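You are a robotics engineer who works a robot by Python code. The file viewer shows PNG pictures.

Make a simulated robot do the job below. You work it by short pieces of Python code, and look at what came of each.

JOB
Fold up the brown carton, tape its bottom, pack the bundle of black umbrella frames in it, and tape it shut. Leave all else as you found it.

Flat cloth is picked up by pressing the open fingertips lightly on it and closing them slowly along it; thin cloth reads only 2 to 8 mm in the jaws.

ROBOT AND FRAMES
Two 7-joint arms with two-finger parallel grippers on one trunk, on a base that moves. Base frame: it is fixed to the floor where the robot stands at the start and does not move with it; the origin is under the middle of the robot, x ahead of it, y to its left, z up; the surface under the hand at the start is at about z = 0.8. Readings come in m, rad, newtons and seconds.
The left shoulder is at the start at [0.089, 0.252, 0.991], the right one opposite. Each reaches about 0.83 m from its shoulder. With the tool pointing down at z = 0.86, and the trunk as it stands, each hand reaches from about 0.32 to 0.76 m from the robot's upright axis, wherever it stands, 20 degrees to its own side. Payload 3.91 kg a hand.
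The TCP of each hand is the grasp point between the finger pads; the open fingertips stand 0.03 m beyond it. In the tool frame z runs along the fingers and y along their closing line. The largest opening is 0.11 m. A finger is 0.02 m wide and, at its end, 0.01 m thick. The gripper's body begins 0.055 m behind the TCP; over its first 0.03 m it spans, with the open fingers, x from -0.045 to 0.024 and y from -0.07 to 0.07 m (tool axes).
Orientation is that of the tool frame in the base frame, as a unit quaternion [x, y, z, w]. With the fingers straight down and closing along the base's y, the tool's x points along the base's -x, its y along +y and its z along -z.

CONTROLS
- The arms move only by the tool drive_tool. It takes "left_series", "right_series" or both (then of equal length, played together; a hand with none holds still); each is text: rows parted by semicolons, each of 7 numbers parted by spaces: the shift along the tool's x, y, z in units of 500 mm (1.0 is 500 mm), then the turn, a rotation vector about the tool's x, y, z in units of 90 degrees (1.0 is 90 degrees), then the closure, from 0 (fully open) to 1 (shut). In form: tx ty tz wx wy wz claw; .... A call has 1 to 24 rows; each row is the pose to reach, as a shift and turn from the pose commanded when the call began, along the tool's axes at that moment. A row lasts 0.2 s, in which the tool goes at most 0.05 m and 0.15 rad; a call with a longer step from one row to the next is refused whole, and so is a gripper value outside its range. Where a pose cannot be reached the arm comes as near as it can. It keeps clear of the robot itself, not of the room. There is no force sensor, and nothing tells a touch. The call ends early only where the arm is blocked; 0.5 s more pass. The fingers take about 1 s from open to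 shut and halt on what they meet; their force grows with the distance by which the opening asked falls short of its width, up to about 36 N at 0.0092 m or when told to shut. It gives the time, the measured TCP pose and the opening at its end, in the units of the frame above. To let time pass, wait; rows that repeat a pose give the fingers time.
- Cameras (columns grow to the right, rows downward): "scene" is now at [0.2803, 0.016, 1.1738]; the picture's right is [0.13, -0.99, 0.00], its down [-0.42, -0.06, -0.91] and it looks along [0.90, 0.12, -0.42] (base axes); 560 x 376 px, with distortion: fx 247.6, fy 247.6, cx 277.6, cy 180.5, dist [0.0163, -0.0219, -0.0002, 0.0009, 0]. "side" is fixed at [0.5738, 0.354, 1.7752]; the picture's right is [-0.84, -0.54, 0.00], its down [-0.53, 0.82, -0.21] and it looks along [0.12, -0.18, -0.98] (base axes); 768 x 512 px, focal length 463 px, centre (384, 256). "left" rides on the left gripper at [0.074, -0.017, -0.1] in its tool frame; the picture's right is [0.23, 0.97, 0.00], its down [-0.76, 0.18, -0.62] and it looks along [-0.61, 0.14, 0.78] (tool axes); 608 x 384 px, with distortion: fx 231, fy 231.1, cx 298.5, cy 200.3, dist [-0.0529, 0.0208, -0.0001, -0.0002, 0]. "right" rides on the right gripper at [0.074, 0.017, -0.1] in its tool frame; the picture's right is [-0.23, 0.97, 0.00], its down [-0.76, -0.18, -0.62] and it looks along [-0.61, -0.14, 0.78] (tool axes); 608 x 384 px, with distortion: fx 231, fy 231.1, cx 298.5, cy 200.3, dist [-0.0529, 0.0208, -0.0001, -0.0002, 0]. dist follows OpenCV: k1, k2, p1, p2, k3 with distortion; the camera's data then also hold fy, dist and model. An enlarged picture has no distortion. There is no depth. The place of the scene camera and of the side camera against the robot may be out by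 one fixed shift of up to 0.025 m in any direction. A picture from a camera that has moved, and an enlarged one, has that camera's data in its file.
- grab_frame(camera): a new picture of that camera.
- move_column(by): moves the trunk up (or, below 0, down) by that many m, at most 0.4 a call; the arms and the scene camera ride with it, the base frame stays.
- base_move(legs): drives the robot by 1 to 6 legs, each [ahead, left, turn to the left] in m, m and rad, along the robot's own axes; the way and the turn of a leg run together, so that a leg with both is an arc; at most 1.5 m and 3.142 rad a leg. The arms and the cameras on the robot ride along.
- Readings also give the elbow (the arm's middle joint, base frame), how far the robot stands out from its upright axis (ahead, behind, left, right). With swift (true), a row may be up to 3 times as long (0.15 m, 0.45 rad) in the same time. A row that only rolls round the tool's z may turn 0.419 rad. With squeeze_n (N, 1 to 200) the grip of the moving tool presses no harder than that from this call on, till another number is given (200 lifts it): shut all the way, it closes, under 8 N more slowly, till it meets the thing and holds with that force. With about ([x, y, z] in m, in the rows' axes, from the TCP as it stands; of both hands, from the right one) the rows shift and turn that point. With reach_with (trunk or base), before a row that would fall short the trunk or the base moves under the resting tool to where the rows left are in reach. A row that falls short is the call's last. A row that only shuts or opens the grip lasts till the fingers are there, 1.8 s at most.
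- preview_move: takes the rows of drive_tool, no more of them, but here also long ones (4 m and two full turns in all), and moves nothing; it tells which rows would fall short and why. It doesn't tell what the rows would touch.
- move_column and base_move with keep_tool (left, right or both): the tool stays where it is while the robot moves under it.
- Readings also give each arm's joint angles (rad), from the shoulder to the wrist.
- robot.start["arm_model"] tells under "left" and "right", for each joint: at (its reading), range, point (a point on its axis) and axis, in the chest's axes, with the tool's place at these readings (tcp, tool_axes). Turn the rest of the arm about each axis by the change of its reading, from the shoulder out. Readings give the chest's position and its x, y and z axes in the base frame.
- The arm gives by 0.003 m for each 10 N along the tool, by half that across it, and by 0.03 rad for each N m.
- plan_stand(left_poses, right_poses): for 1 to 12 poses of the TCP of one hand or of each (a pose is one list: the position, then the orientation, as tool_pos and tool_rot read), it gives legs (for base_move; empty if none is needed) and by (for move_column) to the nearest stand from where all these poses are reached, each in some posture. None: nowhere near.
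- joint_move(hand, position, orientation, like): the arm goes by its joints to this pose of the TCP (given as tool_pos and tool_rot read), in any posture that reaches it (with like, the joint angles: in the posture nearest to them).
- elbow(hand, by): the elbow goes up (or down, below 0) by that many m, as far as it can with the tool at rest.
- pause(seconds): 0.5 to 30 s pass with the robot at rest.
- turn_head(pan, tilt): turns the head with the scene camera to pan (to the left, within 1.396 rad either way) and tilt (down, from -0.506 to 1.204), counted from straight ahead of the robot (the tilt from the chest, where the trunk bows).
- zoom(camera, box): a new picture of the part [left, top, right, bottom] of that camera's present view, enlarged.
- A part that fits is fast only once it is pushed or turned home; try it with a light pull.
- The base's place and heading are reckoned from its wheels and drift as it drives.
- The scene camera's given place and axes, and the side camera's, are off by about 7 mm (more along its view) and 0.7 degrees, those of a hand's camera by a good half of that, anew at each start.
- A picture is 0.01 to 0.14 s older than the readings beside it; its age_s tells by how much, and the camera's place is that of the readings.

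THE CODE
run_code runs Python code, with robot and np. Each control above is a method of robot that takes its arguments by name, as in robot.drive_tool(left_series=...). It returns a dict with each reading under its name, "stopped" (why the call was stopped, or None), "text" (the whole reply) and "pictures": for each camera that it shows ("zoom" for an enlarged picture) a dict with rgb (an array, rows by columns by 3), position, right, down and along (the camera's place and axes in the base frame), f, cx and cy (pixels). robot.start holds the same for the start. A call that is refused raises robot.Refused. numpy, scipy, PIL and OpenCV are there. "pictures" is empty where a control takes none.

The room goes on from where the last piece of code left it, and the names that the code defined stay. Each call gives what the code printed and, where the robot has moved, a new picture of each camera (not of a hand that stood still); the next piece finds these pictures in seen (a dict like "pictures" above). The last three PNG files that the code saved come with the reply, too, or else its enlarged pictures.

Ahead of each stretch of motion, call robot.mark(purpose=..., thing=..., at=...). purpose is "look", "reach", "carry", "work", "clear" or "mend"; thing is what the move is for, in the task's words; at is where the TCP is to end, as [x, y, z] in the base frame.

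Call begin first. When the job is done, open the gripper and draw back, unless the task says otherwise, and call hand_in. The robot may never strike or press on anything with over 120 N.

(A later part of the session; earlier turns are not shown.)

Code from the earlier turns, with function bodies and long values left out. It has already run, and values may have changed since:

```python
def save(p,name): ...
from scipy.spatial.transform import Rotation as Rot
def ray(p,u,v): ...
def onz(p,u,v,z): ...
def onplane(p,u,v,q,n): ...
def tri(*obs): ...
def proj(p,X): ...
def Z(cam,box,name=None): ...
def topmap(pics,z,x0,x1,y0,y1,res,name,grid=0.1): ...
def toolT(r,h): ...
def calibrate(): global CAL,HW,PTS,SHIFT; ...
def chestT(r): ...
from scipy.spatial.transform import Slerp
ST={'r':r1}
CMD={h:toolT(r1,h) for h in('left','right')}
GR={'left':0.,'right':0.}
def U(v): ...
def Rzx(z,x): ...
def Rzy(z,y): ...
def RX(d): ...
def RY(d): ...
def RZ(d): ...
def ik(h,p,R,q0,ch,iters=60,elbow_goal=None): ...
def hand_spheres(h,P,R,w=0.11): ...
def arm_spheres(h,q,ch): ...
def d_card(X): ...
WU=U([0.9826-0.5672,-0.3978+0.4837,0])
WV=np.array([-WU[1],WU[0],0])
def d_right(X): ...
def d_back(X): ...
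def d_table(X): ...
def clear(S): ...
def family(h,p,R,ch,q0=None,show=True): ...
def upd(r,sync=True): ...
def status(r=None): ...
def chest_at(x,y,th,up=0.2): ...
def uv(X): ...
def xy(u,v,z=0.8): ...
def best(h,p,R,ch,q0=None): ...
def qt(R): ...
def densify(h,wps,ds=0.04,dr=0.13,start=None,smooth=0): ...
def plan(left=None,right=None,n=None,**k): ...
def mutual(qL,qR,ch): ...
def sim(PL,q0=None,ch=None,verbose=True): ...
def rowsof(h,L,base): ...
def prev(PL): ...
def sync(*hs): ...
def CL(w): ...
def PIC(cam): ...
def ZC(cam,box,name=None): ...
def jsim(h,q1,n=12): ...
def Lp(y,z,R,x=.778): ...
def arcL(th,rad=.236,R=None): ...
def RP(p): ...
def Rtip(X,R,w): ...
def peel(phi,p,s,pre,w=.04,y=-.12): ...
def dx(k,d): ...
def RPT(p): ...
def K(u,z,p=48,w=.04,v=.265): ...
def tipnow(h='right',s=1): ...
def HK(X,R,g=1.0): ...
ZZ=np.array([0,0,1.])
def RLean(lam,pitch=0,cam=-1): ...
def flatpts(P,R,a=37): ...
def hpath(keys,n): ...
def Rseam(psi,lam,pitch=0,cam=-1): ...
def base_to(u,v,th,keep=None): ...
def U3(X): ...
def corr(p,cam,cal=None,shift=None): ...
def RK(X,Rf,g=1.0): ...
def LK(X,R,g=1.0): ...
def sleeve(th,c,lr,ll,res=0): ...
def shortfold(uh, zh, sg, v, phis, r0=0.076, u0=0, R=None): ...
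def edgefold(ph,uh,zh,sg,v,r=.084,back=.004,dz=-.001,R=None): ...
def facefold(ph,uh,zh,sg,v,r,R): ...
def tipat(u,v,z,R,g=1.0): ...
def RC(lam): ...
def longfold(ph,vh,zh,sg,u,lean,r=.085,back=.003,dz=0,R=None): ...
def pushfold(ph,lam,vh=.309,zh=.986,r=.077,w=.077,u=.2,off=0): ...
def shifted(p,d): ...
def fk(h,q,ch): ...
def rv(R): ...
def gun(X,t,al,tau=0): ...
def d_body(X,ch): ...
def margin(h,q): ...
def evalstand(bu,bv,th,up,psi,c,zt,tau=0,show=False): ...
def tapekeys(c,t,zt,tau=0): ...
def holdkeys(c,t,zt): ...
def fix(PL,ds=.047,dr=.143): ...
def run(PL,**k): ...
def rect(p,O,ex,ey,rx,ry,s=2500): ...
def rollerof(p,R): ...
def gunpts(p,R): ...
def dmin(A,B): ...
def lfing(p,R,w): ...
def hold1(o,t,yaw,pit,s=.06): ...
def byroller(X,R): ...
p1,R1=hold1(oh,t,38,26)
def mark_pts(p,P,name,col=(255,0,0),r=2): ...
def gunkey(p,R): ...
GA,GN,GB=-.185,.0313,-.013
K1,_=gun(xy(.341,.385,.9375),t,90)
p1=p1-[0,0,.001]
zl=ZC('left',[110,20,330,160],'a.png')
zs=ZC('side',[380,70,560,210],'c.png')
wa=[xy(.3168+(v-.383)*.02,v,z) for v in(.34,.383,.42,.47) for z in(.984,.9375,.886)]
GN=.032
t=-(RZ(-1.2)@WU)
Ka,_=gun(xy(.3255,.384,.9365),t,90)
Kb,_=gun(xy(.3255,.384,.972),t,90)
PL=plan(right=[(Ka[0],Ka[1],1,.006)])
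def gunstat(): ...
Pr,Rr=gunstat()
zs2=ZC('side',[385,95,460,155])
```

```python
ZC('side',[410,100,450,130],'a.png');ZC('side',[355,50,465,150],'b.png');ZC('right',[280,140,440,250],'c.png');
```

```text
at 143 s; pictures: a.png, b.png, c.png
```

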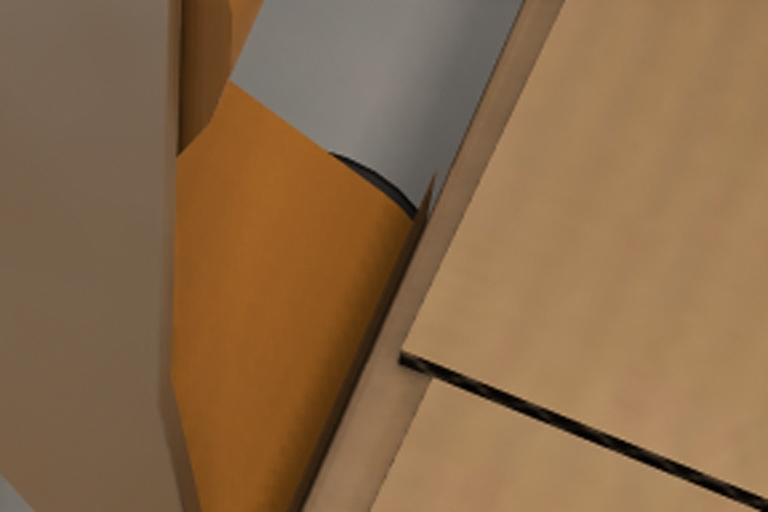

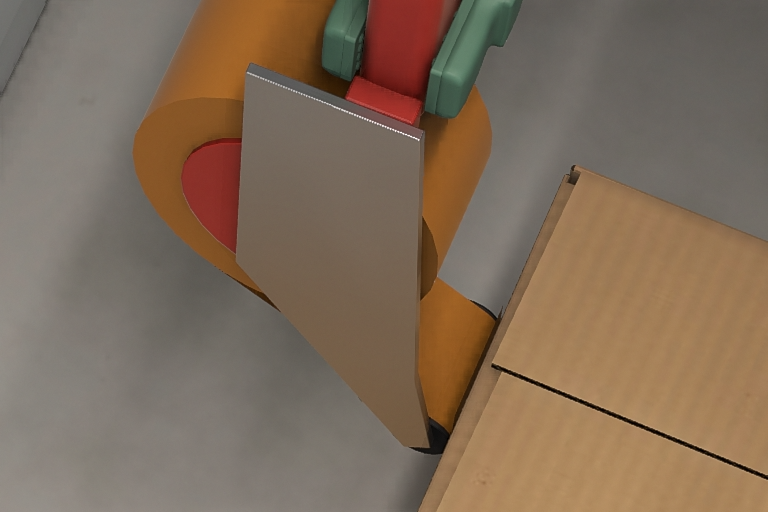

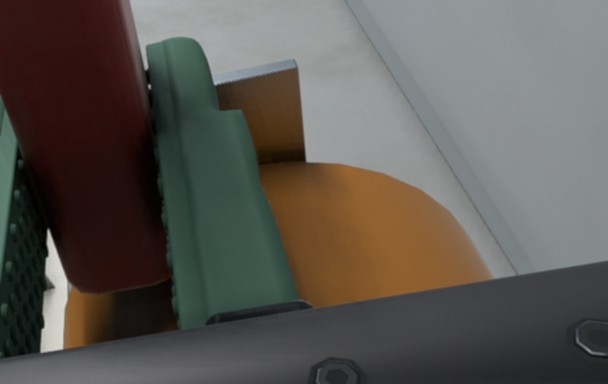

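```python
def seamv(u): return .3845+(.312-u)*.047
def gk(u,z,al,yaw=-2.5,v=None,step=.008):
    k=gun(xy(u,seamv(u) if v is None else v,z),-(RZ(yaw)@WU),al)[0];return (k[0],k[1],1,step)
def gpath(keys,n):
    # keys: rows (u,z,al,yaw); n rows per segment
    out=[]
    for a,b,m in zip(keys[:-1],keys[1:],n):
        for j in range(1,m+1):
            k=np.array(a)+(np.array(b)-np.array(a))*j/m;out.append(gk(*k)[:3])
    return out
keys=[(.3255,.972,90,-1.2),(.3255,.985,89,-1.2),(.3215,.993,87,-1.5),(.314,.997,84,-2),(.304,.998,80,-2.5),(.275,.998,72,-2.5)]
PL={'right':gpath(keys,[2,1,1,1,3])}
q=sim(PL);prev(PL)
Pl,Rl=toolT(ST['r'],'left');LS=hand_spheres('left',Pl,Rl)+lfing(Pl,Rl,.055)
for u,al in[(.275,72),(.24,72),(.22,72),(.22,78),(.2,80)]:
    k=gk(u,.998,al);print(u,al,round(dmin(gunpts(*k[:2])+hand_spheres('right',*k[:2]),LS),3))
run(PL);Pr,Rr=gunstat();zs2=ZC('side',[400,70,500,150],'a.png');ZC('left',[240,150,460,290],'b.png');
```

```text
sim right rows 8 ikerr 0.000 {'card': (0.335, 7), 'rwall': (0.077, 7), 'back': (0.164, 0), 'table': (0.188, 7)} q [ 1.38  0.8  -0.57  1.58  2.53 -1.3   1.78] E [ 0.44 -0.37  1.05]
mutual 0.064
every row is in reach
0.275 72 0.072
0.24 72 0.046
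0.22 72 0.028
0.22 78 0.038
0.2 80 0.022
t 144.9 stopped None base [0.1551, 0.1043, 0.016] chest [0.1946, 0.1074, 1.1738]
left [ 0.5409 -0.0849  1.0189] err mm [ 0.  -0.2  5.4] rot [-0.008 -0.015 -0.004] w 0.0558 E [0.5232, 0.2573, 1.2016] q [2.11, -0.243, -1.588, 1.644, 1.22, -1.449, 1.456] {'card': 0.086, 'rwall': 0.342, 'back': 0.349, 'table': 0.255}
right [ 0.6607 -0.0828  1.1863] err mm [-2.7 -1.3  2.5] rot [ 0.004 -0.014  0.002] w 0.022 E [0.4351, -0.368, 1.0431] q [1.375, 0.787, -0.532, 1.588, 2.513, -1.316, 1.789] {'card': 0.336, 'rwall': 0.08, 'back': 0.271, 'table': 0.186}
roller meas [0.2748 0.3857 1.0009] cmd [0.275  0.3862 0.998 ] rot err tool [ 0.0018  0.0021 -0.0146]
at 145 s; pictures: scene, right, side, a.png, b.png
```

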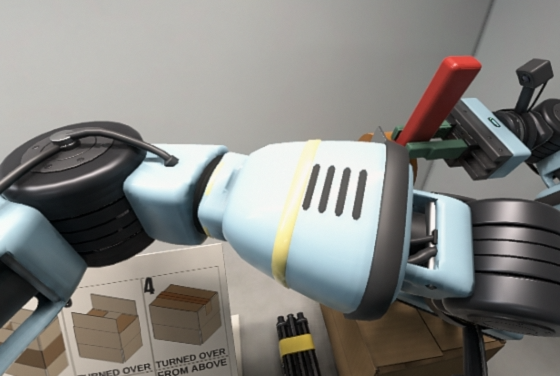

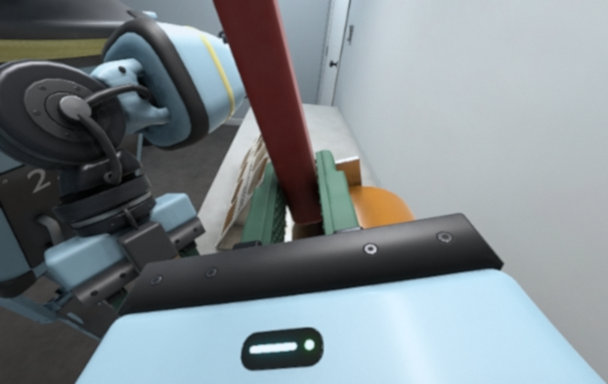

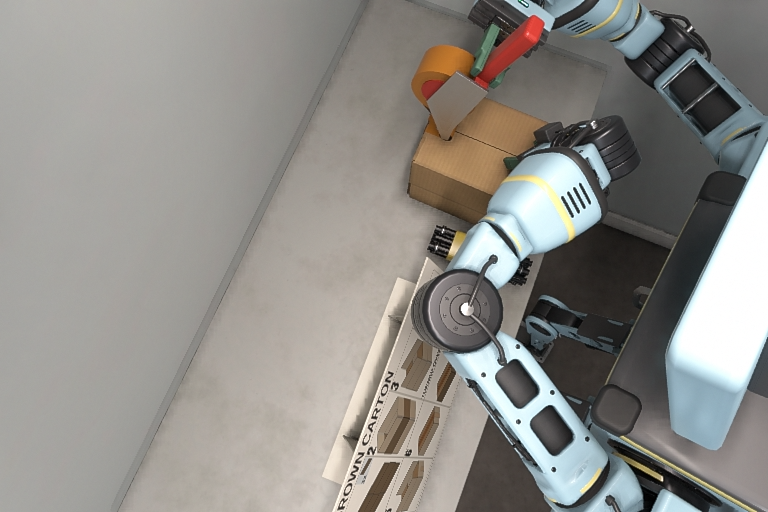

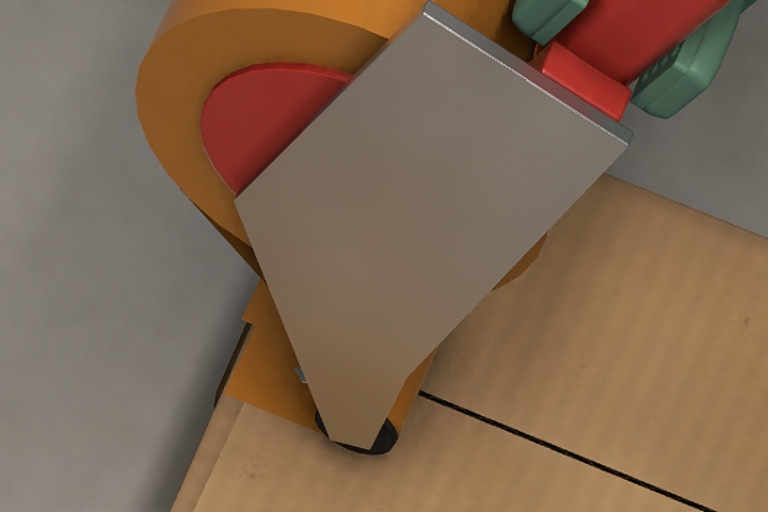

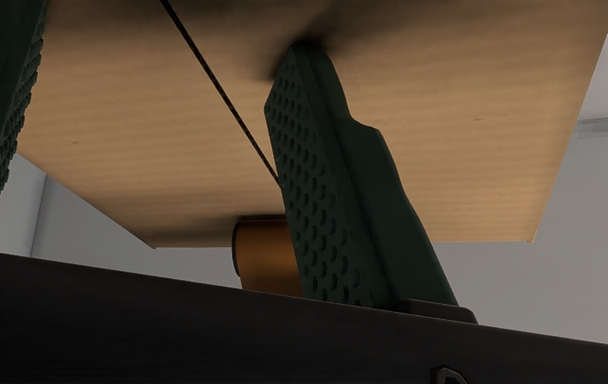

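```python
ZC('side',[415,100,460,145],'a.png')
ch=chestT(ST['r'])
def hold2(u,dv,lean,back,yaw,zt=.9875):
    z=U(-np.tan(np.radians(lean))*WV+np.tan(np.radians(back))*WU-ZZ);R=Rzx(z,RZ(-yaw)@(-WU));return xy(u,seamv(u)+dv,zt)-.03*R[:,2],R
for u,dv,lean,back,yaw in[(.2,.065,33,15,38),(.2,.065,33,5,60),(.2,.065,25,0,90),(.16,.065,33,15,60),(.16,.065,30,10,38)]:
    p2,R2=hold2(u,dv,lean,back,yaw);LS=hand_spheres('left',p2,R2)+lfing(p2,R2,0.0)
    d=[round(dmin(gunpts(*k[:2])+hand_spheres('right',*k[:2])+lfing(*k[:2],.022),LS),3) for k in[gk(uu,.998,al) for uu,al in[(.225,72),(.19,65),(.16,58),(.13,50),(.1,42),(.07,35)]]]
    q,ep,er=ik('left',p2,R2,ST['r']['left_joint angles'],ch);B=xy(-.38,.66)
    q2,ep2,er2=ik('left',p2,R2,q,chest_at(B[0],B[1],.9,.18))
    print(u,dv,lean,back,yaw,d,'q',q.round(2),round(ep,3),clear(arm_spheres('left',q,ch))['card'],'back',q2.round(2),round(ep2,3),clear(arm_spheres('left',q2,chest_at(B[0],B[1],.9,.18)))['card'])
print(chest_at(.1551,.1043,.9,.18),ch)
```

```text
0.2 0.065 33 15 38 [np.float64(0.028), np.float64(0.017), np.float64(0.029), np.float64(0.018), np.float64(0.036), np.float64(0.063)] q [ 1.97  0.2  -1.54  1.92  1.13 -1.15  1.42] 0.0 0.033 back [ 1.93  0.17 -1.53  1.32  1.42 -0.99  0.79] 0.0 0.079
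0.2 0.065 33 5 60 [np.float64(0.03), np.float64(0.018), np.float64(0.03), np.float64(0.025), np.float64(0.042), np.float64(0.076)] q [ 1.97  0.22 -1.53  1.84  1.34 -1.07  0.88] 0.0 0.035 back [ 1.91  0.14 -1.49  1.17  1.63 -1.06  0.2 ] 0.0 0.065
0.2 0.065 25 0 90 [np.float64(0.018), np.float64(0.02), np.float64(0.018), np.float64(0.032), np.float64(0.039), np.float64(0.068)] q [ 2.03  0.15 -1.55  1.7   1.53 -1.16  0.19] 0.0 0.052 back [ 1.96  0.02 -1.5   0.96  1.72 -1.23 -0.47] 0.0 0.059
0.16 0.065 33 15 60 [np.float64(0.055), np.float64(0.033), np.float64(0.019), np.float64(0.024), np.float64(0.025), np.float64(0.031)] q [ 2.04  0.17 -1.61  2.02  1.1  -1.14  1.14] 0.0 0.056 back [ 1.99  0.21 -1.62  1.5   1.4  -0.94  0.52] 0.0 0.096
0.16 0.065 30 10 38 [np.float64(0.052), np.float64(0.018), np.float64(0.017), np.float64(0.023), np.float64(0.017), np.float64(0.037)] q [ 1.97  0.16 -1.52  1.96  1.2  -1.22  1.46] 0.0 0.034 back [ 1.92  0.18 -1.5   1.41  1.44 -1.09  0.85] 0.0 0.091
(array([0.1887, 0.1048, 1.1803]), array([[ 0.9234, -0.0157,  0.3836],
       [ 0.0145,  0.9999,  0.006 ],
       [-0.3837,  0.    ,  0.9235]])) (array([0.1946, 0.1074, 1.1738]), array([[ 0.9138, -0.0153,  0.4058],
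       [ 0.0139,  0.9999,  0.0065],
       [-0.4059, -0.0004,  0.9139]]))
at 145 s; pictures: a.png
```

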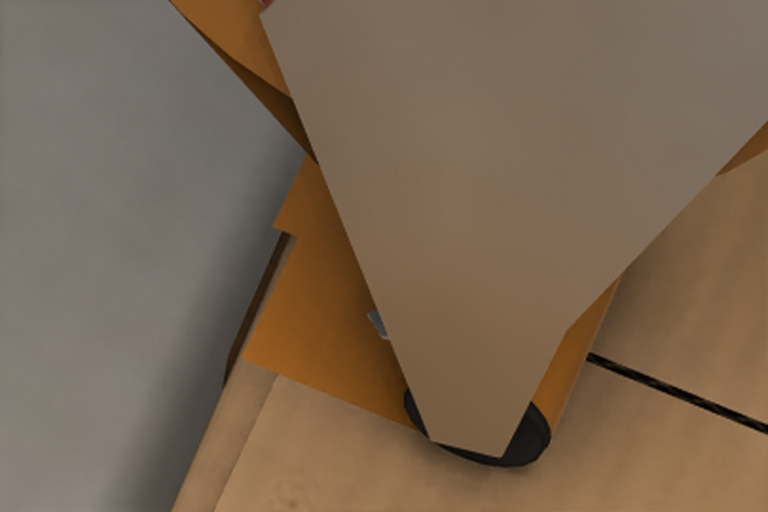

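```python
rest=[(.275,.998,72,-2.5),(.225,.998,70,-2.5),(.16,.998,56,-2.5),(.09,.997,38,-2),(.07,.993,34,-1.5),(.064,.98,32,-1.5),(.064,.93,32,-1.5),(.064,.93,70,-1.5)]
p2,R2=hold2(.19,.065,33,10,50)
RR=gpath(rest,[1,2,2,1,1,2,3])
for D in(0,.08,.12,.16):
    s=D*WU
    L=[dx((p1,R1,CL(.055)),s*.5),dx((p1,R1,CL(.055)),s),dx((p1+[0,0,.02],R1,CL(.055)),s)]+[dx((p2,R2,1),s)]*(len(RR)-1)
    Rr_=[dx(gk(*rest[0])[:3],s*.5),dx(gk(*rest[0])[:3],s)]+[dx(k,s) for k in RR]
    PLx={'left':L,'right':Rr_};print('D',D);prev(PLx)
    q=sim({'left':L[:-3],'right':Rr_[:-3]},verbose=False);print(q['right'].round(2),q['left'].round(2),'E',U3(fk('right',q['right'],ch)[2][3]-s),'handle',min(d_body(x,ch)-r for k in Rr_ for x,r in gunpts(*k[:2])),'hand',min(d_body(x,ch)-r for k in Rr_ for x,r in hand_spheres('right',*k[:2])))
```

```text
D 0
right hand would fall short: row 8, 9, 10 (row 8: joint 4 at its end (1 is at the shoulder); short by 0.02 m and 0.052 rad; another posture of the arm reaches the last pose; with reach_with the robot looks for a place from which the rows are in reach)
[-0.16  0.6   0.64  2.49  2.49 -1.57  1.03] [ 1.96  0.21 -1.53  1.91  1.21 -1.12  1.17] E [-0.3621  0.2274  0.9308] handle 0.0450099441781714 hand 0.14011660879599297
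D 0.08
every row is in reach
[ 0.06  0.91  0.31  2.33  2.51 -1.3   0.89] [ 1.95  0.23 -1.51  1.67  1.33 -1.07  0.88] E [-0.3743  0.147   0.972 ] handle 0.04987187648914568 hand 0.16076488395326285
D 0.12
every row is in reach
[ 0.27  0.97  0.11  2.23  2.52 -1.25  0.88] [ 1.94  0.21 -1.49  1.53  1.39 -1.06  0.73] E [-0.373   0.1312  0.9785] handle 0.0555468971330316 hand 0.16946490244910725
D 0.16
every row is in reach
[ 0.48  0.95 -0.07  2.12  2.5  -1.25  0.89] [ 1.93  0.18 -1.46  1.36  1.46 -1.06  0.57] E [-0.3715  0.1296  0.9743] handle 0.07407169716278336 hand 0.18227588172384154
at 145 s; pictures: scene, side
```

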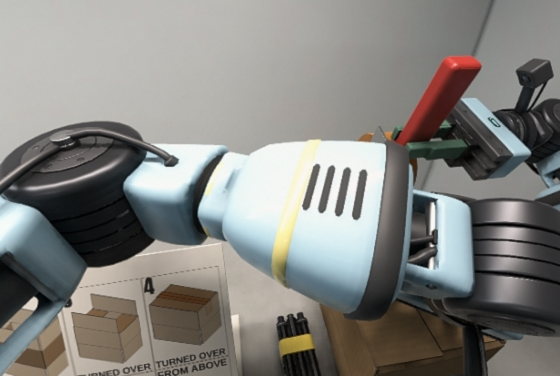

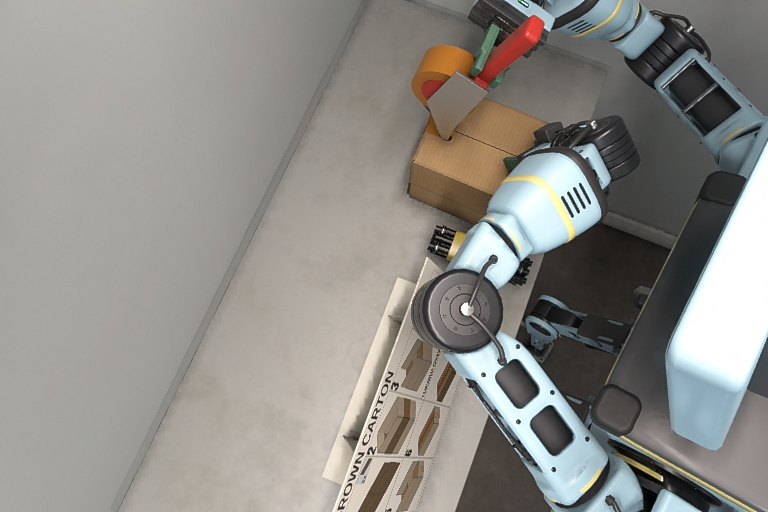

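```python
old=dict(CMD);oldm={h:toolT(ST['r'],h) for h in CMD}
robot.mark(purpose='work',thing='tape on the bottom of the carton',at=[float(x) for x in CMD['right'][0]])
r=base_to(-.362,.66,np.degrees(ST['r']['robot x, y, heading'][2]),keep='both')
for h in CMD: print(h,'vs old cmd',((CMD[h][0]-old[h][0])*1000).round(1),rv(CMD[h][1]@old[h][1].T).round(3),'vs old meas',((CMD[h][0]-oldm[h][0])*1000).round(1))
gunstat();zs=ZC('side',[380,70,560,210],'c.png');print(r['text'][:400])
```

```text
base uv [-0.3601  0.6629]
t 148.5 stopped None base [0.0098, 0.078, 0.015] chest [0.0487, 0.0771, 1.1737]
left [ 0.5407 -0.0851  1.019 ] err mm [0. 0. 0.] rot [0. 0. 0.] w 0.056 E [0.3895, 0.2469, 1.1877] q [2.051, -0.164, -1.58, 1.267, 1.248, -1.312, 1.014] {'card': 0.155, 'rwall': 0.34, 'back': 0.42, 'table': 0.253}
right [ 0.6608 -0.0825  1.1866] err mm [0. 0. 0.] rot [0. 0. 0.] w 0.022 E [0.3901, -0.2685, 1.1291] q [1.799, 0.354, -0.686, 0.59, 2.365, -1.674, 1.508] {'card': 0.337, 'rwall': 0.128, 'back': 0.27, 'table': 0.272}
left vs old cmd [-0.2 -0.4  5.5] [-0.004 -0.009 -0.001] vs old meas [-0.2 -0.2  0.1]
right vs old cmd [-2.6 -1.   2.8] [ 0.    -0.009  0.003] vs old meas [0.1 0.3 0.3]
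roller meas [0.2739 0.3855 1.001 ] cmd [0.2739 0.3855 1.001 ] rot err tool [0. 0. 0.]
time_s: 148.5
left_tool_pos: [0.5407, -0.0851, 1.019]
left_tool_rot: [0.218, 0.948, -0.051, 0.224]
left_gripper_width: 0.056
left_joint angles: [2.051, -0.164, -1.58, 1.267, 1.248, -1.312, 1.014]
left_elbow: [0.3895, 0.2469, 1.1877]
right_tool_pos: [0.6608, -0.0825, 1.1866]
right_tool_rot: [0.365, 0.606, 0.538, -0.458]
right_gripper_width: 0.022
right_joint angles: [1.799, 0.354, -0.686, 0.59, 2.3
at 149 s; pictures: scene, side, c.png
```

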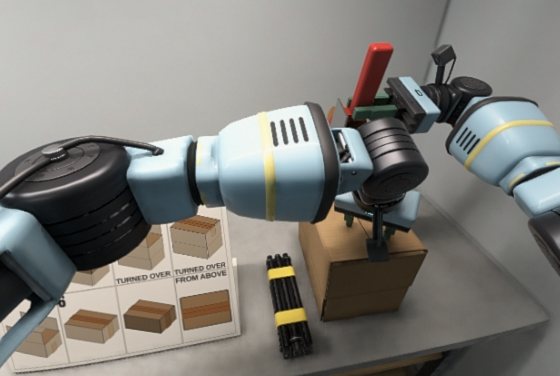

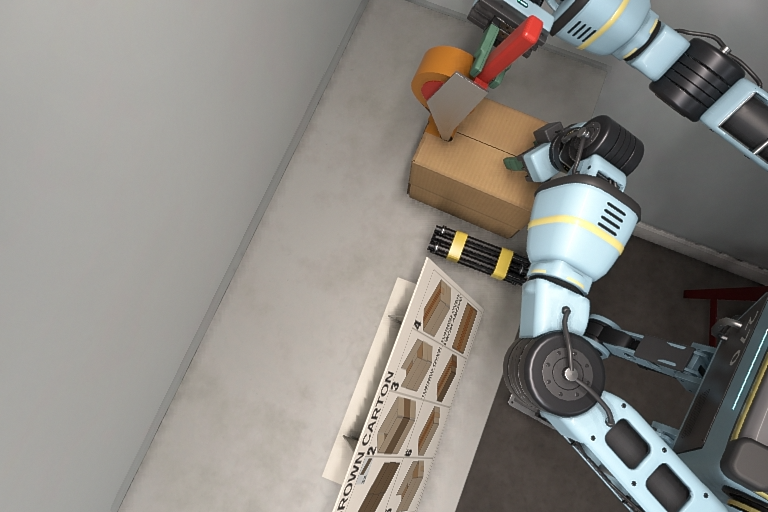

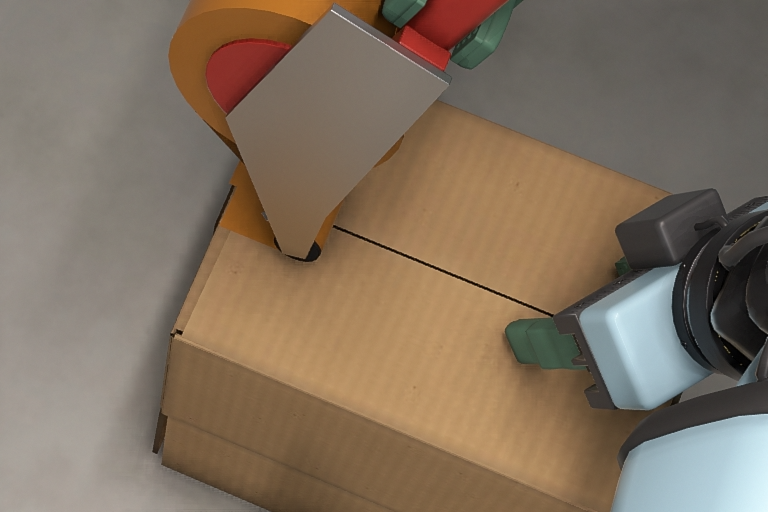

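```python
CMD.update(old)
p2,R2=hold2(.18,.066,28,0,92.5,zt=.9882)
A=gpath([(.275,.998,72,-2.5),(.225,.998,72,-2.5)],[4])
Rm=Slerp([0,1],Rot.from_matrix([R1,R2]))
L=plan(left=[(p1+[0,0,.018]+.004*WV,Rm(.05).as_matrix(),CL(.056),.012),(p2+[0,0,.018]-.02*WU,Rm(.8).as_matrix(),CL(.07)),(p2+[0,0,.008],R2,CL(.07),.015),(p2,R2,CL(.07),.005)])['left']
PL={'left':[(p1,R1,GR['left'])]*4+L,'right':A+[A[-1]]*len(L)}
q=sim(PL);prev(PL)
print([round(dmin(gunpts(*k[:2])+hand_spheres('right',*k[:2]),hand_spheres('left',*l[:2])+lfing(*l[:2],.07)),3) for k,l in zip(PL['right'],PL['left'])])
print([round(dmin(gunpts(*k[:2])+hand_spheres('right',*k[:2])+lfing(*k[:2],.022),hand_spheres('left',p2,R2)+lfing(p2,R2,.07)),3) for k in RR])
```

```text
sim left rows 16 ikerr 0.000 {'card': (0.06, 15), 'rwall': (0.341, 0), 'back': (0.338, 14), 'table': (0.246, 15)} q [ 1.93  0.13 -1.44  1.26  1.61 -1.21 -0.32] E [0.4  0.35 1.15]
sim right rows 16 ikerr 0.000 {'card': (0.336, 0), 'rwall': (0.121, 3), 'back': (0.281, 0), 'table': (0.234, 3)} q [ 1.61  0.53 -0.64  1.06  2.41 -1.5   1.67] E [ 0.36 -0.32  1.08]
mutual 0.049
every row is in reach
[np.float64(0.065), np.float64(0.056), np.float64(0.044), np.float64(0.032), np.float64(0.031), np.float64(0.028), np.float64(0.021), np.float64(0.017), np.float64(0.016), np.float64(0.019), np.float64(0.025), np.float64(0.031), np.float64(0.028), np.float64(0.023), np.float64(0.022), np.float64(0.022)]
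[np.float64(0.022), np.float64(0.028), np.float64(0.027), np.float64(0.023), np.float64(0.042), np.float64(0.058), np.float64(0.063), np.float64(0.069), np.float64(0.075), np.float64(0.057), np.float64(0.043), np.float64(0.032)]
at 149 s; pictures: scene, side
```

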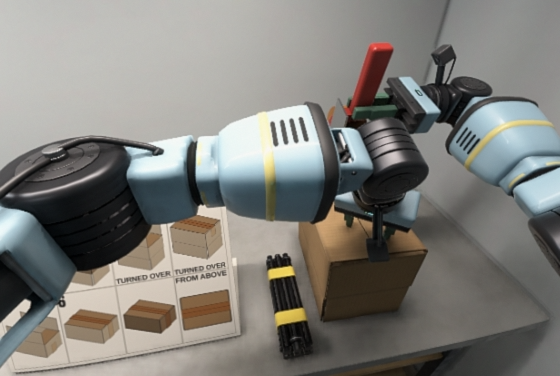

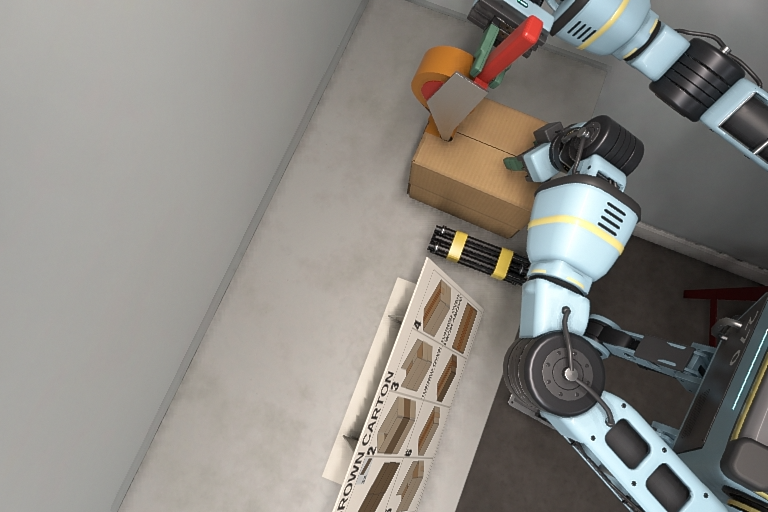

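```python
A=gpath([(.275,.998,72,-2.5),(.233,.998,72,-2.5)],[3])
PL={'left':[(p1,R1,GR['left'])]*3+L,'right':A+[A[-1]]*len(L)}
robot.mark(purpose='work',thing='tape on the bottom of the carton',at=[float(x) for x in A[-1][0]])
run(PL);gunstat();zs=ZC('side',[380,70,560,210],'c.png');zc=ZC('scene',[280,170,460,330],'b.png')
```

```text
t 151.9 stopped None base [0.0098, 0.078, 0.015] chest [0.049, 0.0765, 1.1731]
left [ 0.5775 -0.0017  1.0209] err mm [-0.1 -0.9  6.2] rot [-0.006 -0.007  0.   ] w 0.0701 E [0.3962, 0.3463, 1.1517] q [1.93, 0.122, -1.41, 1.258, 1.597, -1.218, -0.325] {'card': 0.063, 'rwall': 0.449, 'back': 0.339, 'table': 0.251}
right [ 0.62   -0.0893  1.188 ] err mm [-1.9 -1.3  4.2] rot [ 0.    -0.009  0.003] w 0.022 E [0.3639, -0.3155, 1.0836] q [1.634, 0.504, -0.63, 1.007, 2.398, -1.529, 1.655] {'card': 0.342, 'rwall': 0.121, 'back': 0.312, 'table': 0.237}
roller meas [0.2326 0.3871 1.0024] cmd [0.233  0.3882 0.998 ] rot err tool [ 0.0031 -0.0003 -0.0093]
at 152 s; pictures: scene, right, left, side, c.png, b.png
```

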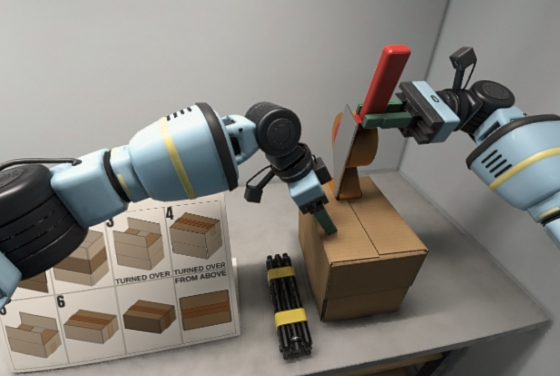

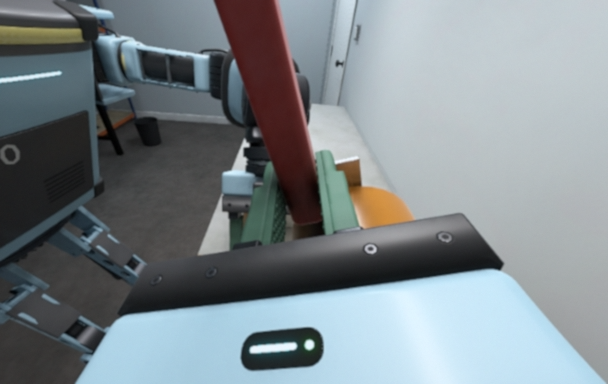

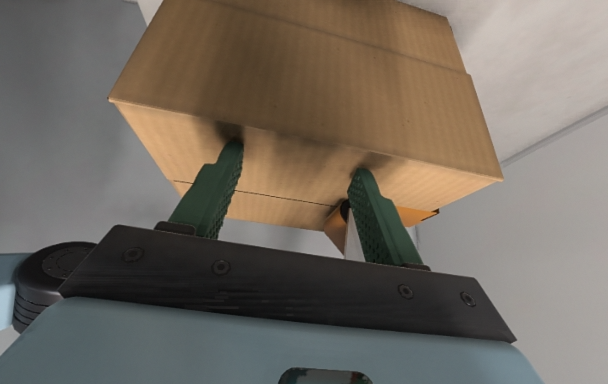

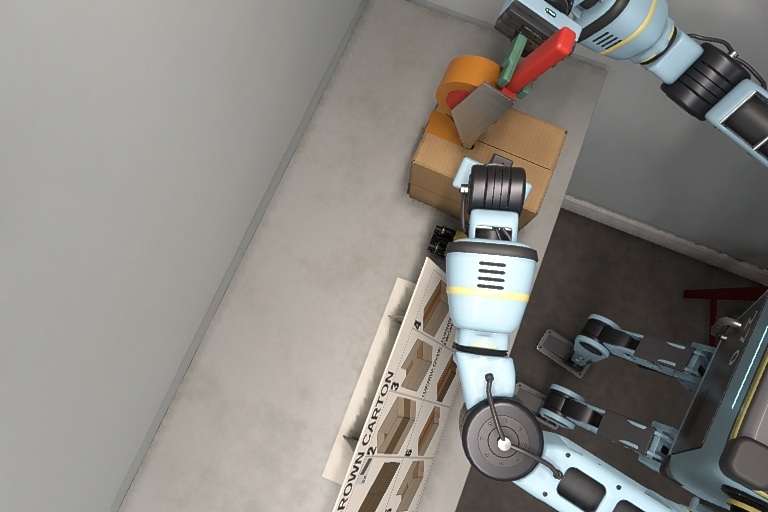

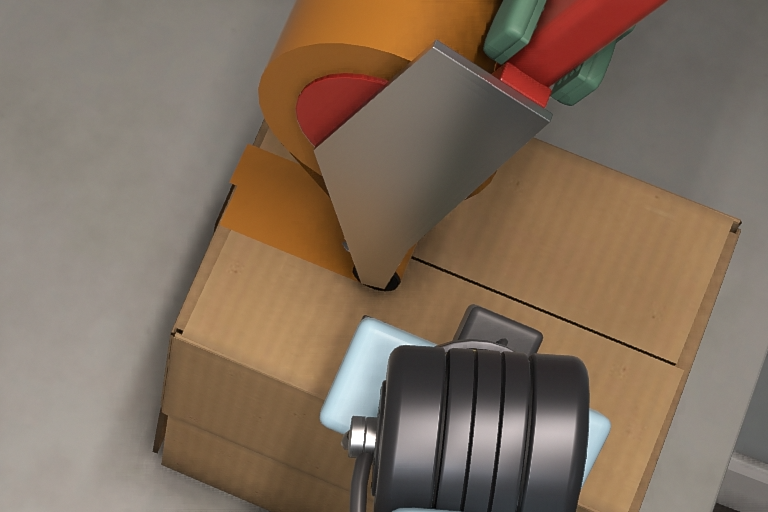

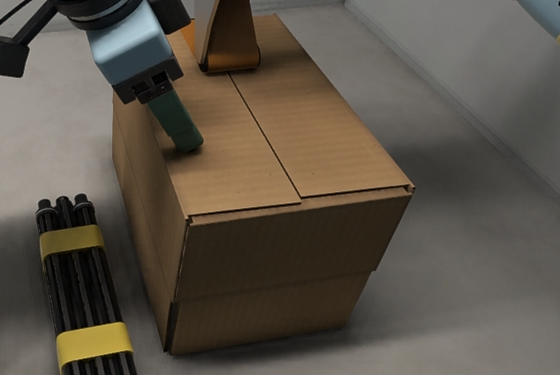

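```python
zl=ZC('left',[80,60,260,200],'a.png')
for nm,px,z in[('NR',(741,228),.986),('seam near',(676,364),.9885),('wallB mid',(686,368),.984),('wallB left',(636,511),.984),('seam',(415,259),.9885),('FL',(172,333),.9875)]: print(nm,U3(onz(zs,*px,z)))
for nm,px,z in[('NL',(188,220),.986),('NR',(413,190),.986),('seam near',(301,199),.9885),('seam',(229,74),.9885),('wallB top L',(191,225),.984),('wallB top R',(411,193),.984),('B low L',(176,303),.886),('B low R',(372,270),.886),('bot L',(170,353),.801),('bot R',(341,328),.801),('roller L',(199,65),1.001),('roller R',(262,60),1.001)]: print(nm,U3(onz(zc,*px,z)))
print(U3(tri((zs,741,228),(zc,413,190))[0]),U3(tri((zs,676,364),(zc,301,198))[0]))
```

```text
NR [0.0724 0.311  0.986 ]
seam near [0.0812 0.3946 0.9885]
wallB mid [0.0751 0.3923 0.984 ]
wallB left [0.0753 0.4724 0.984 ]
seam [0.219  0.3895 0.9885]
FL [0.3175 0.4714 0.9875]
NL [0.0773 0.4811 0.986 ]
NR [0.0714 0.3098 0.986 ]
seam near [0.0775 0.396  0.9885]
seam [0.2214 0.3876 0.9885]
wallB top L [0.0744 0.4798 0.984 ]
wallB top R [0.0706 0.3113 0.984 ]
B low L [0.0751 0.4801 0.886 ]
B low R [0.0722 0.3105 0.886 ]
bot L [0.0782 0.4756 0.801 ]
bot R [0.0706 0.3156 0.801 ]
roller L [0.2245 0.4172 1.001 ]
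roller R [0.2206 0.3578 1.001 ]
[0.072  0.3097 0.985 ] [0.0806 0.3932 0.9854]
at 152 s; pictures: a.png
```

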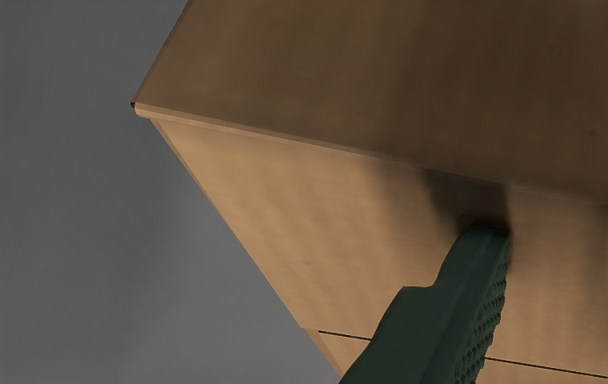

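```python
keys=[(.233,.998,72,-2.5),(.218,.9992,70,-2.5),(.16,.9986,57,-2.5),(.11,.9972,44,-2.2),(.076,.9962,37,-1.5),(.0665,.9925,35,-1.2),(.065,.985,34,-1.2),(.065,.921,33,-1.2)]
A=gpath(keys,[1,4,3,3,1,1,5]);p2=p2+[0,0,.002]
PL={'left':[(p2,R2,GR['left'])]*len(A),'right':A}
q=sim(PL);prev(PL)
robot.mark(purpose='work',thing='tape on the bottom of the carton',at=[float(x) for x in A[-1][0]])
run(PL);gunstat();zs=ZC('side',[420,80,600,240],'c.png');zc=ZC('scene',[280,190,460,350],'b.png');zl=ZC('left',[60,40,280,220],'a.png')
```

```text
sim left rows 18 ikerr 0.000 {'card': (0.061, 0), 'rwall': (0.45, 0), 'back': (0.338, 0), 'table': (0.248, 0)} q [ 1.93  0.13 -1.41  1.26  1.6  -1.22 -0.32] E [0.4  0.35 1.15]
sim right rows 18 ikerr 0.000 {'card': (0.34, 0), 'rwall': (0.055, 10), 'back': (0.332, 0), 'table': (0.187, 17)} q [ 0.43  0.91 -0.01  2.13  2.46 -1.29  0.93] E [ 0.11 -0.44  0.96]
mutual 0.126
every row is in reach
t 156.0 stopped None base [0.0098, 0.078, 0.015] chest [0.0482, 0.0769, 1.1747]
left [ 0.5783 -0.0013  1.0232] err mm [ 0.7 -0.5  6.5] rot [-0.005 -0.006  0.   ] w 0.0702 E [0.3966, 0.3477, 1.1542] q [1.93, 0.126, -1.41, 1.262, 1.597, -1.22, -0.321] {'card': 0.063, 'rwall': 0.45, 'back': 0.339, 'table': 0.253}
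right [ 0.3461 -0.1368  1.0557] err mm [-0.9 -1.7  7.1] rot [ 0.017 -0.087  0.003] w 0.031 E [0.1114, -0.4339, 0.9545] q [0.436, 0.894, 0.01, 2.133, 2.456, -1.306, 0.869] {'card': 0.39, 'rwall': 0.08, 'back': 0.59, 'table': 0.191}
roller meas [0.0744 0.395  0.9408] cmd [0.065  0.3961 0.921 ] rot err tool [ 0.0008  0.0036 -0.0885]
at 156 s; pictures: scene, right, side, c.png, b.png, a.png
```

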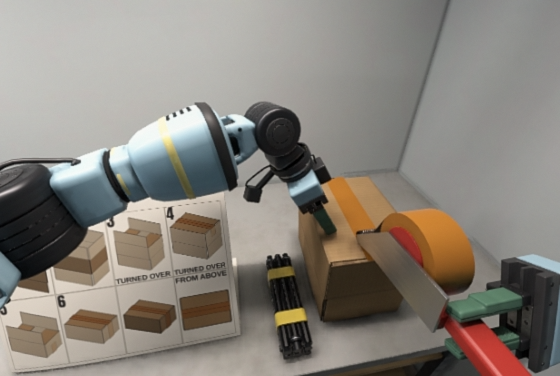

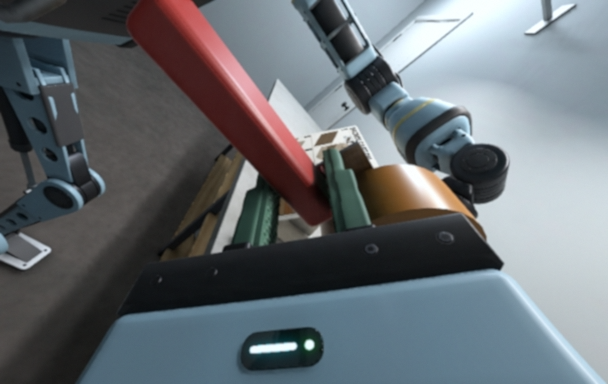

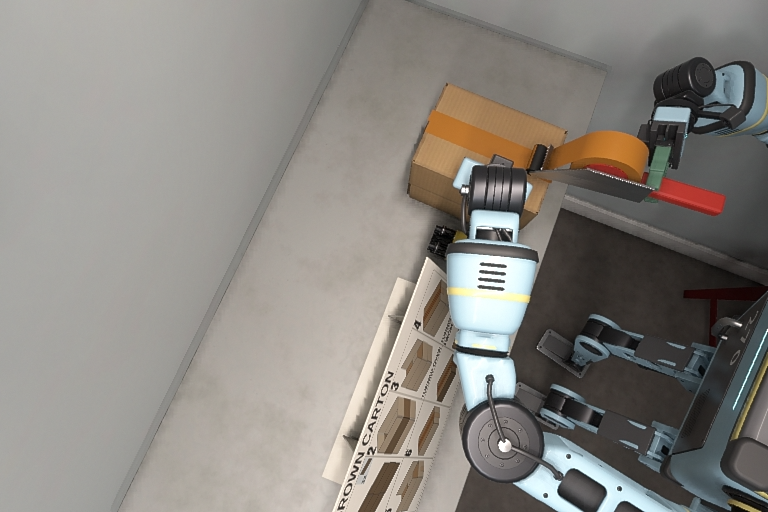

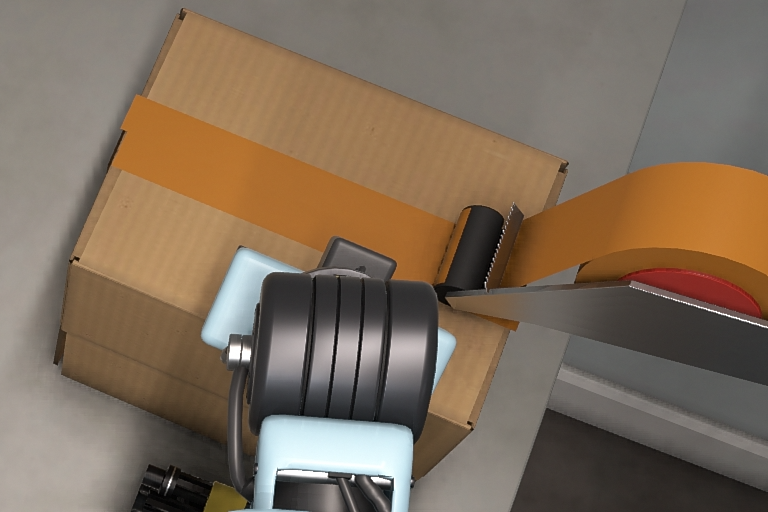

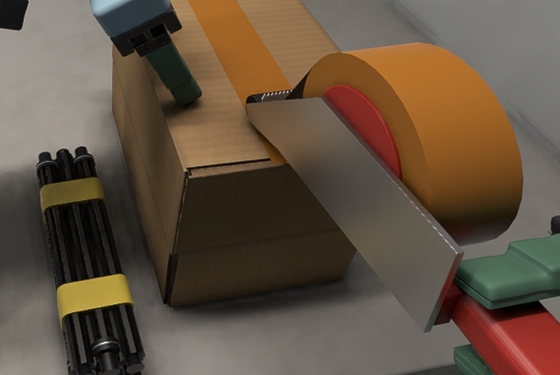

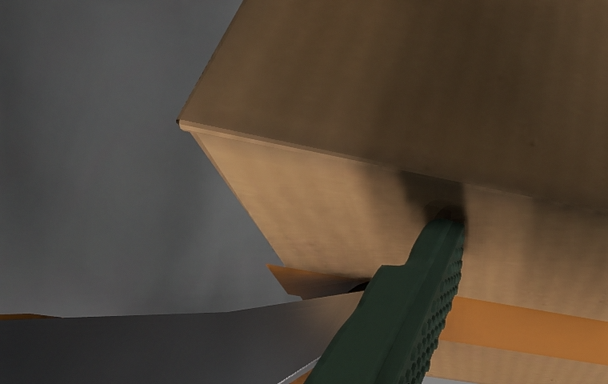

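```python
zs=ZC('side',[510,120,600,190],'a.png');zc=ZC('scene',[335,205,415,275],'b.png');zs3=ZC('side',[520,100,740,240],'c.png')
print(zs['rgb'].shape,zc['rgb'].shape)
```

```text
(512, 768, 3) (375, 560, 3)
at 156 s; pictures: a.png, b.png, c.png
```

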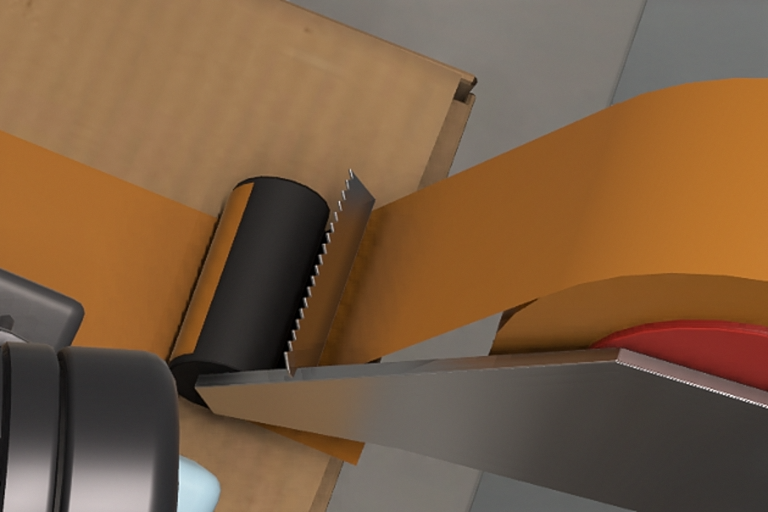

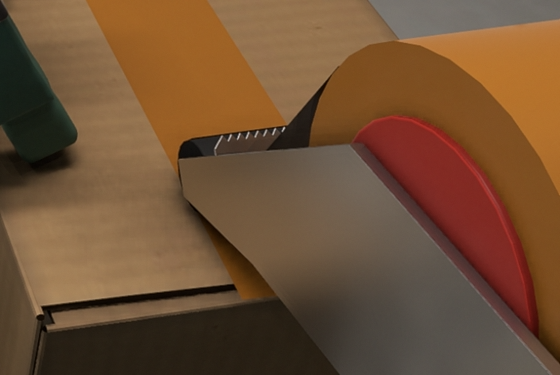

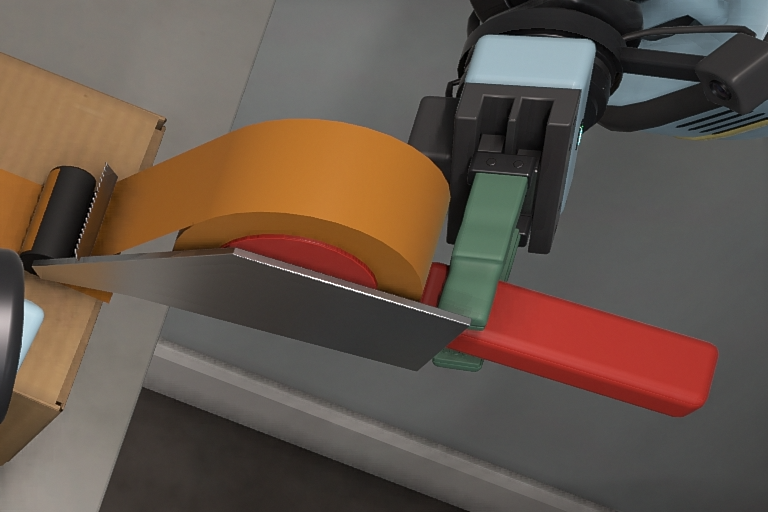

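```python
keys=[(.065,.921,33,-1.2),(.065,.985,34,-1.2),(.07,1.0005,35,-1.2)]
A=gpath(keys,[4,2]);A+=[A[-1]]
robot.mark(purpose='mend',thing='tape on the bottom of the carton',at=[float(x) for x in A[-1][0]])
run({'right':A});Pr,Rr=gunstat()
zs=ZC('side',[510,120,600,190]);zc=ZC('scene',[335,205,415,295]);zl=ZC('left',[100,130,260,250])
mark_pts(zs,gunkey(Pr,Rr),'a.png');mark_pts(zc,gunkey(Pr,Rr),'b.png');mark_pts(zl,gunkey(Pr,Rr),'c.png')
```

```text
t 157.6 stopped None base [0.0098, 0.078, 0.015] chest [0.0493, 0.0777, 1.1747]
left [ 0.5778 -0.0012  1.023 ] err mm [ 0.2 -0.4  6.3] rot [-0.005 -0.006  0.   ] w 0.0702 E [0.3966, 0.3477, 1.1542] q [1.93, 0.126, -1.41, 1.262, 1.597, -1.22, -0.321] {'card': 0.062, 'rwall': 0.451, 'back': 0.338, 'table': 0.253}
right [ 0.3548 -0.1339  1.1338] err mm [-1.6 -0.4  1. ] rot [ 0.002 -0.007  0.005] w 0.0222 E [0.1461, -0.449, 0.9931] q [0.653, 0.983, -0.014, 2.169, 2.562, -1.222, 1.148] {'card': 0.407, 'rwall': 0.056, 'back': 0.584, 'table': 0.257}
roller meas [0.0692 0.3965 1.0024] cmd [0.07   0.3959 1.0005] rot err tool [ 0.0023  0.0046 -0.0069]
at 158 s; pictures: scene, right, side, a.png, b.png, c.png
```

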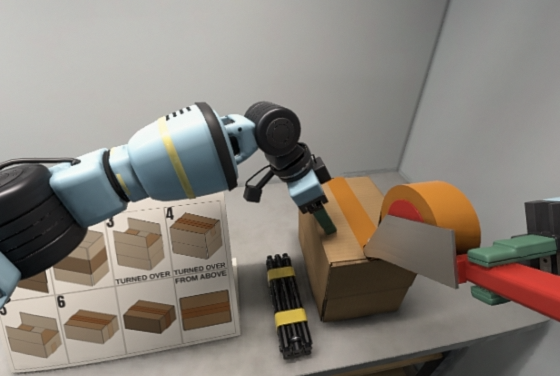

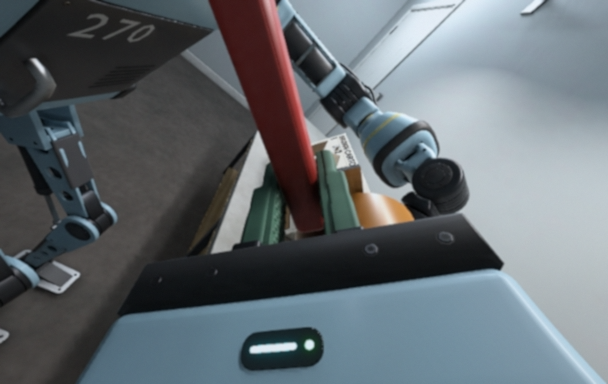

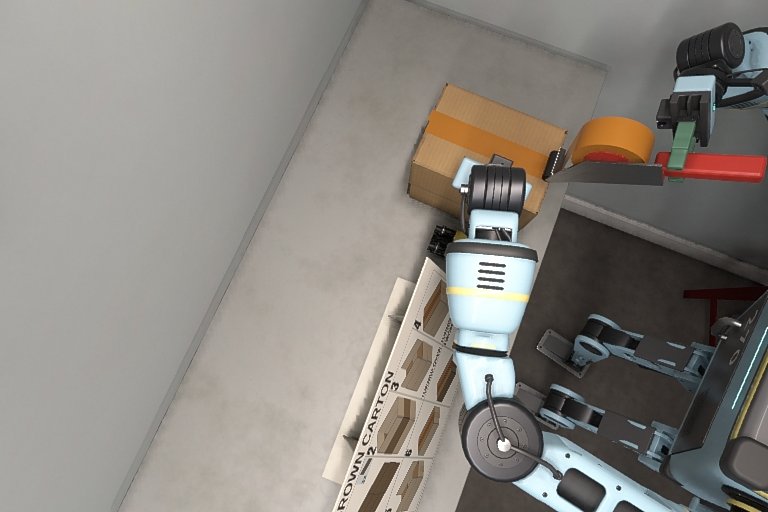

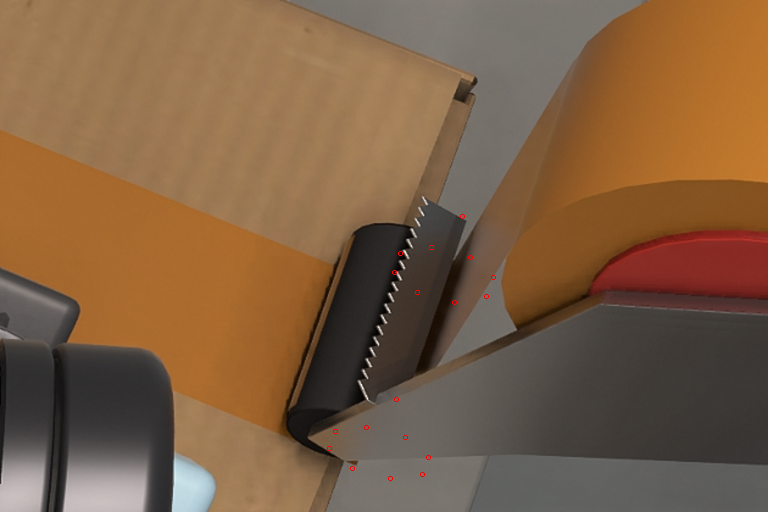

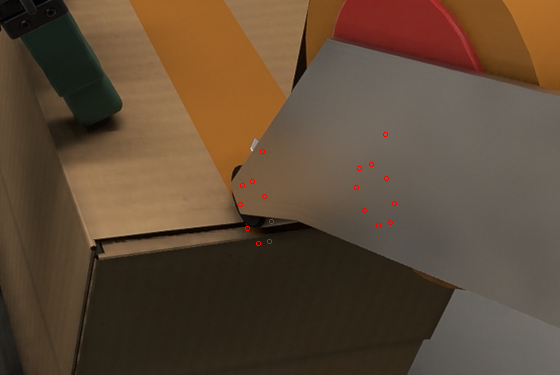

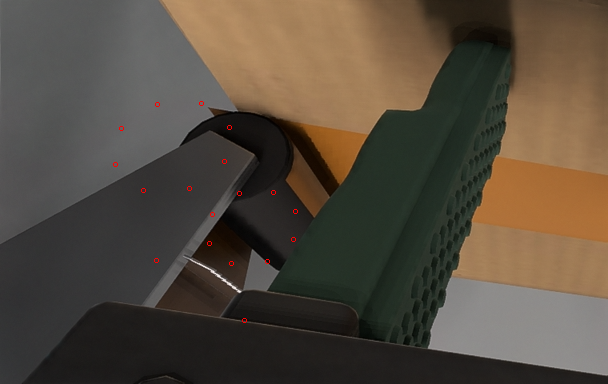

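```python
def ingun(X,Pr,Rr): d=X-Pr;return np.round([d@(-Rr[:,0]),d@Rr[:,1],d@Rr[:,2]],4)
X,e=tri((zl,236,156),(zs,326,432));print('roller left end',U3(X),e,ingun(X,Pr,Rr))
X,e=tri((zl,184,257),(zs,360,381),(zc,255,141));print('blade left',U3(X),e,ingun(X,Pr,Rr))
print('model',-GA,-GN,-GB+.025)
from scipy.optimize import least_squares
def circ_res(x,obs):
    # x: a,n,b of the left end face, tilt about n
    a=-Rr[:,0];n=Rr[:,1];b=Rr[:,2];a2=np.cos(x[3])*a+np.sin(x[3])*b;b2=np.cos(x[3])*b-np.sin(x[3])*a
    out=[]
    for p,end,pts in obs:
        C=Pr+x[0]*a+x[1]*n+x[2]*b-(0 if end=='L' else x[4])*b2;an=np.linspace(0,2*np.pi,720)
        Q=proj(p,C+.012*(np.outer(np.cos(an),a2)+np.outer(np.sin(an),n)))
        for q in pts: out.append(np.linalg.norm(Q-q,axis=1).min()/4)
    return out+[x[3]*10,(x[4]-.05)*300]
obs=[(zl,'L',[(180,147),(190,128),(215,116),(245,113),(275,122),(290,142),(292,165),(278,186),(255,196)]),(zs,'L',[(287,425),(292,413),(312,407),(335,410),(295,441),(315,454)]),(zs,'R',[(356,230),(372,224),(392,223),(411,227)])]
s=least_squares(circ_res,[.196,-.032,.038,0,.05],args=(obs,),diff_step=1e-3,x_scale=[.001,.001,.001,.01,.001]);print(s.x.round(4),np.round(s.fun,1))
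```

```text
roller left end [0.083  0.4211 1.0026] [0.0, 0.0] [ 0.196  -0.0242  0.0378]
blade left [0.0825 0.4205 1.0284] [0.0022, 0.0023, 0.0002] [ 0.1809 -0.0033  0.0372]
model 0.185 -0.032 0.038
[ 0.1955 -0.0245  0.0376 -0.0334  0.051 ] [ 0.5  0.4  0.1  0.3  0.1  0.2  0.9  0.8  0.3  1.6  1.5  0.4  0.1  0.
  0.7  0.2  0.1  0.1  0.  -0.3  0.3]
at 158 s; pictures: none, as the robot has not moved
```

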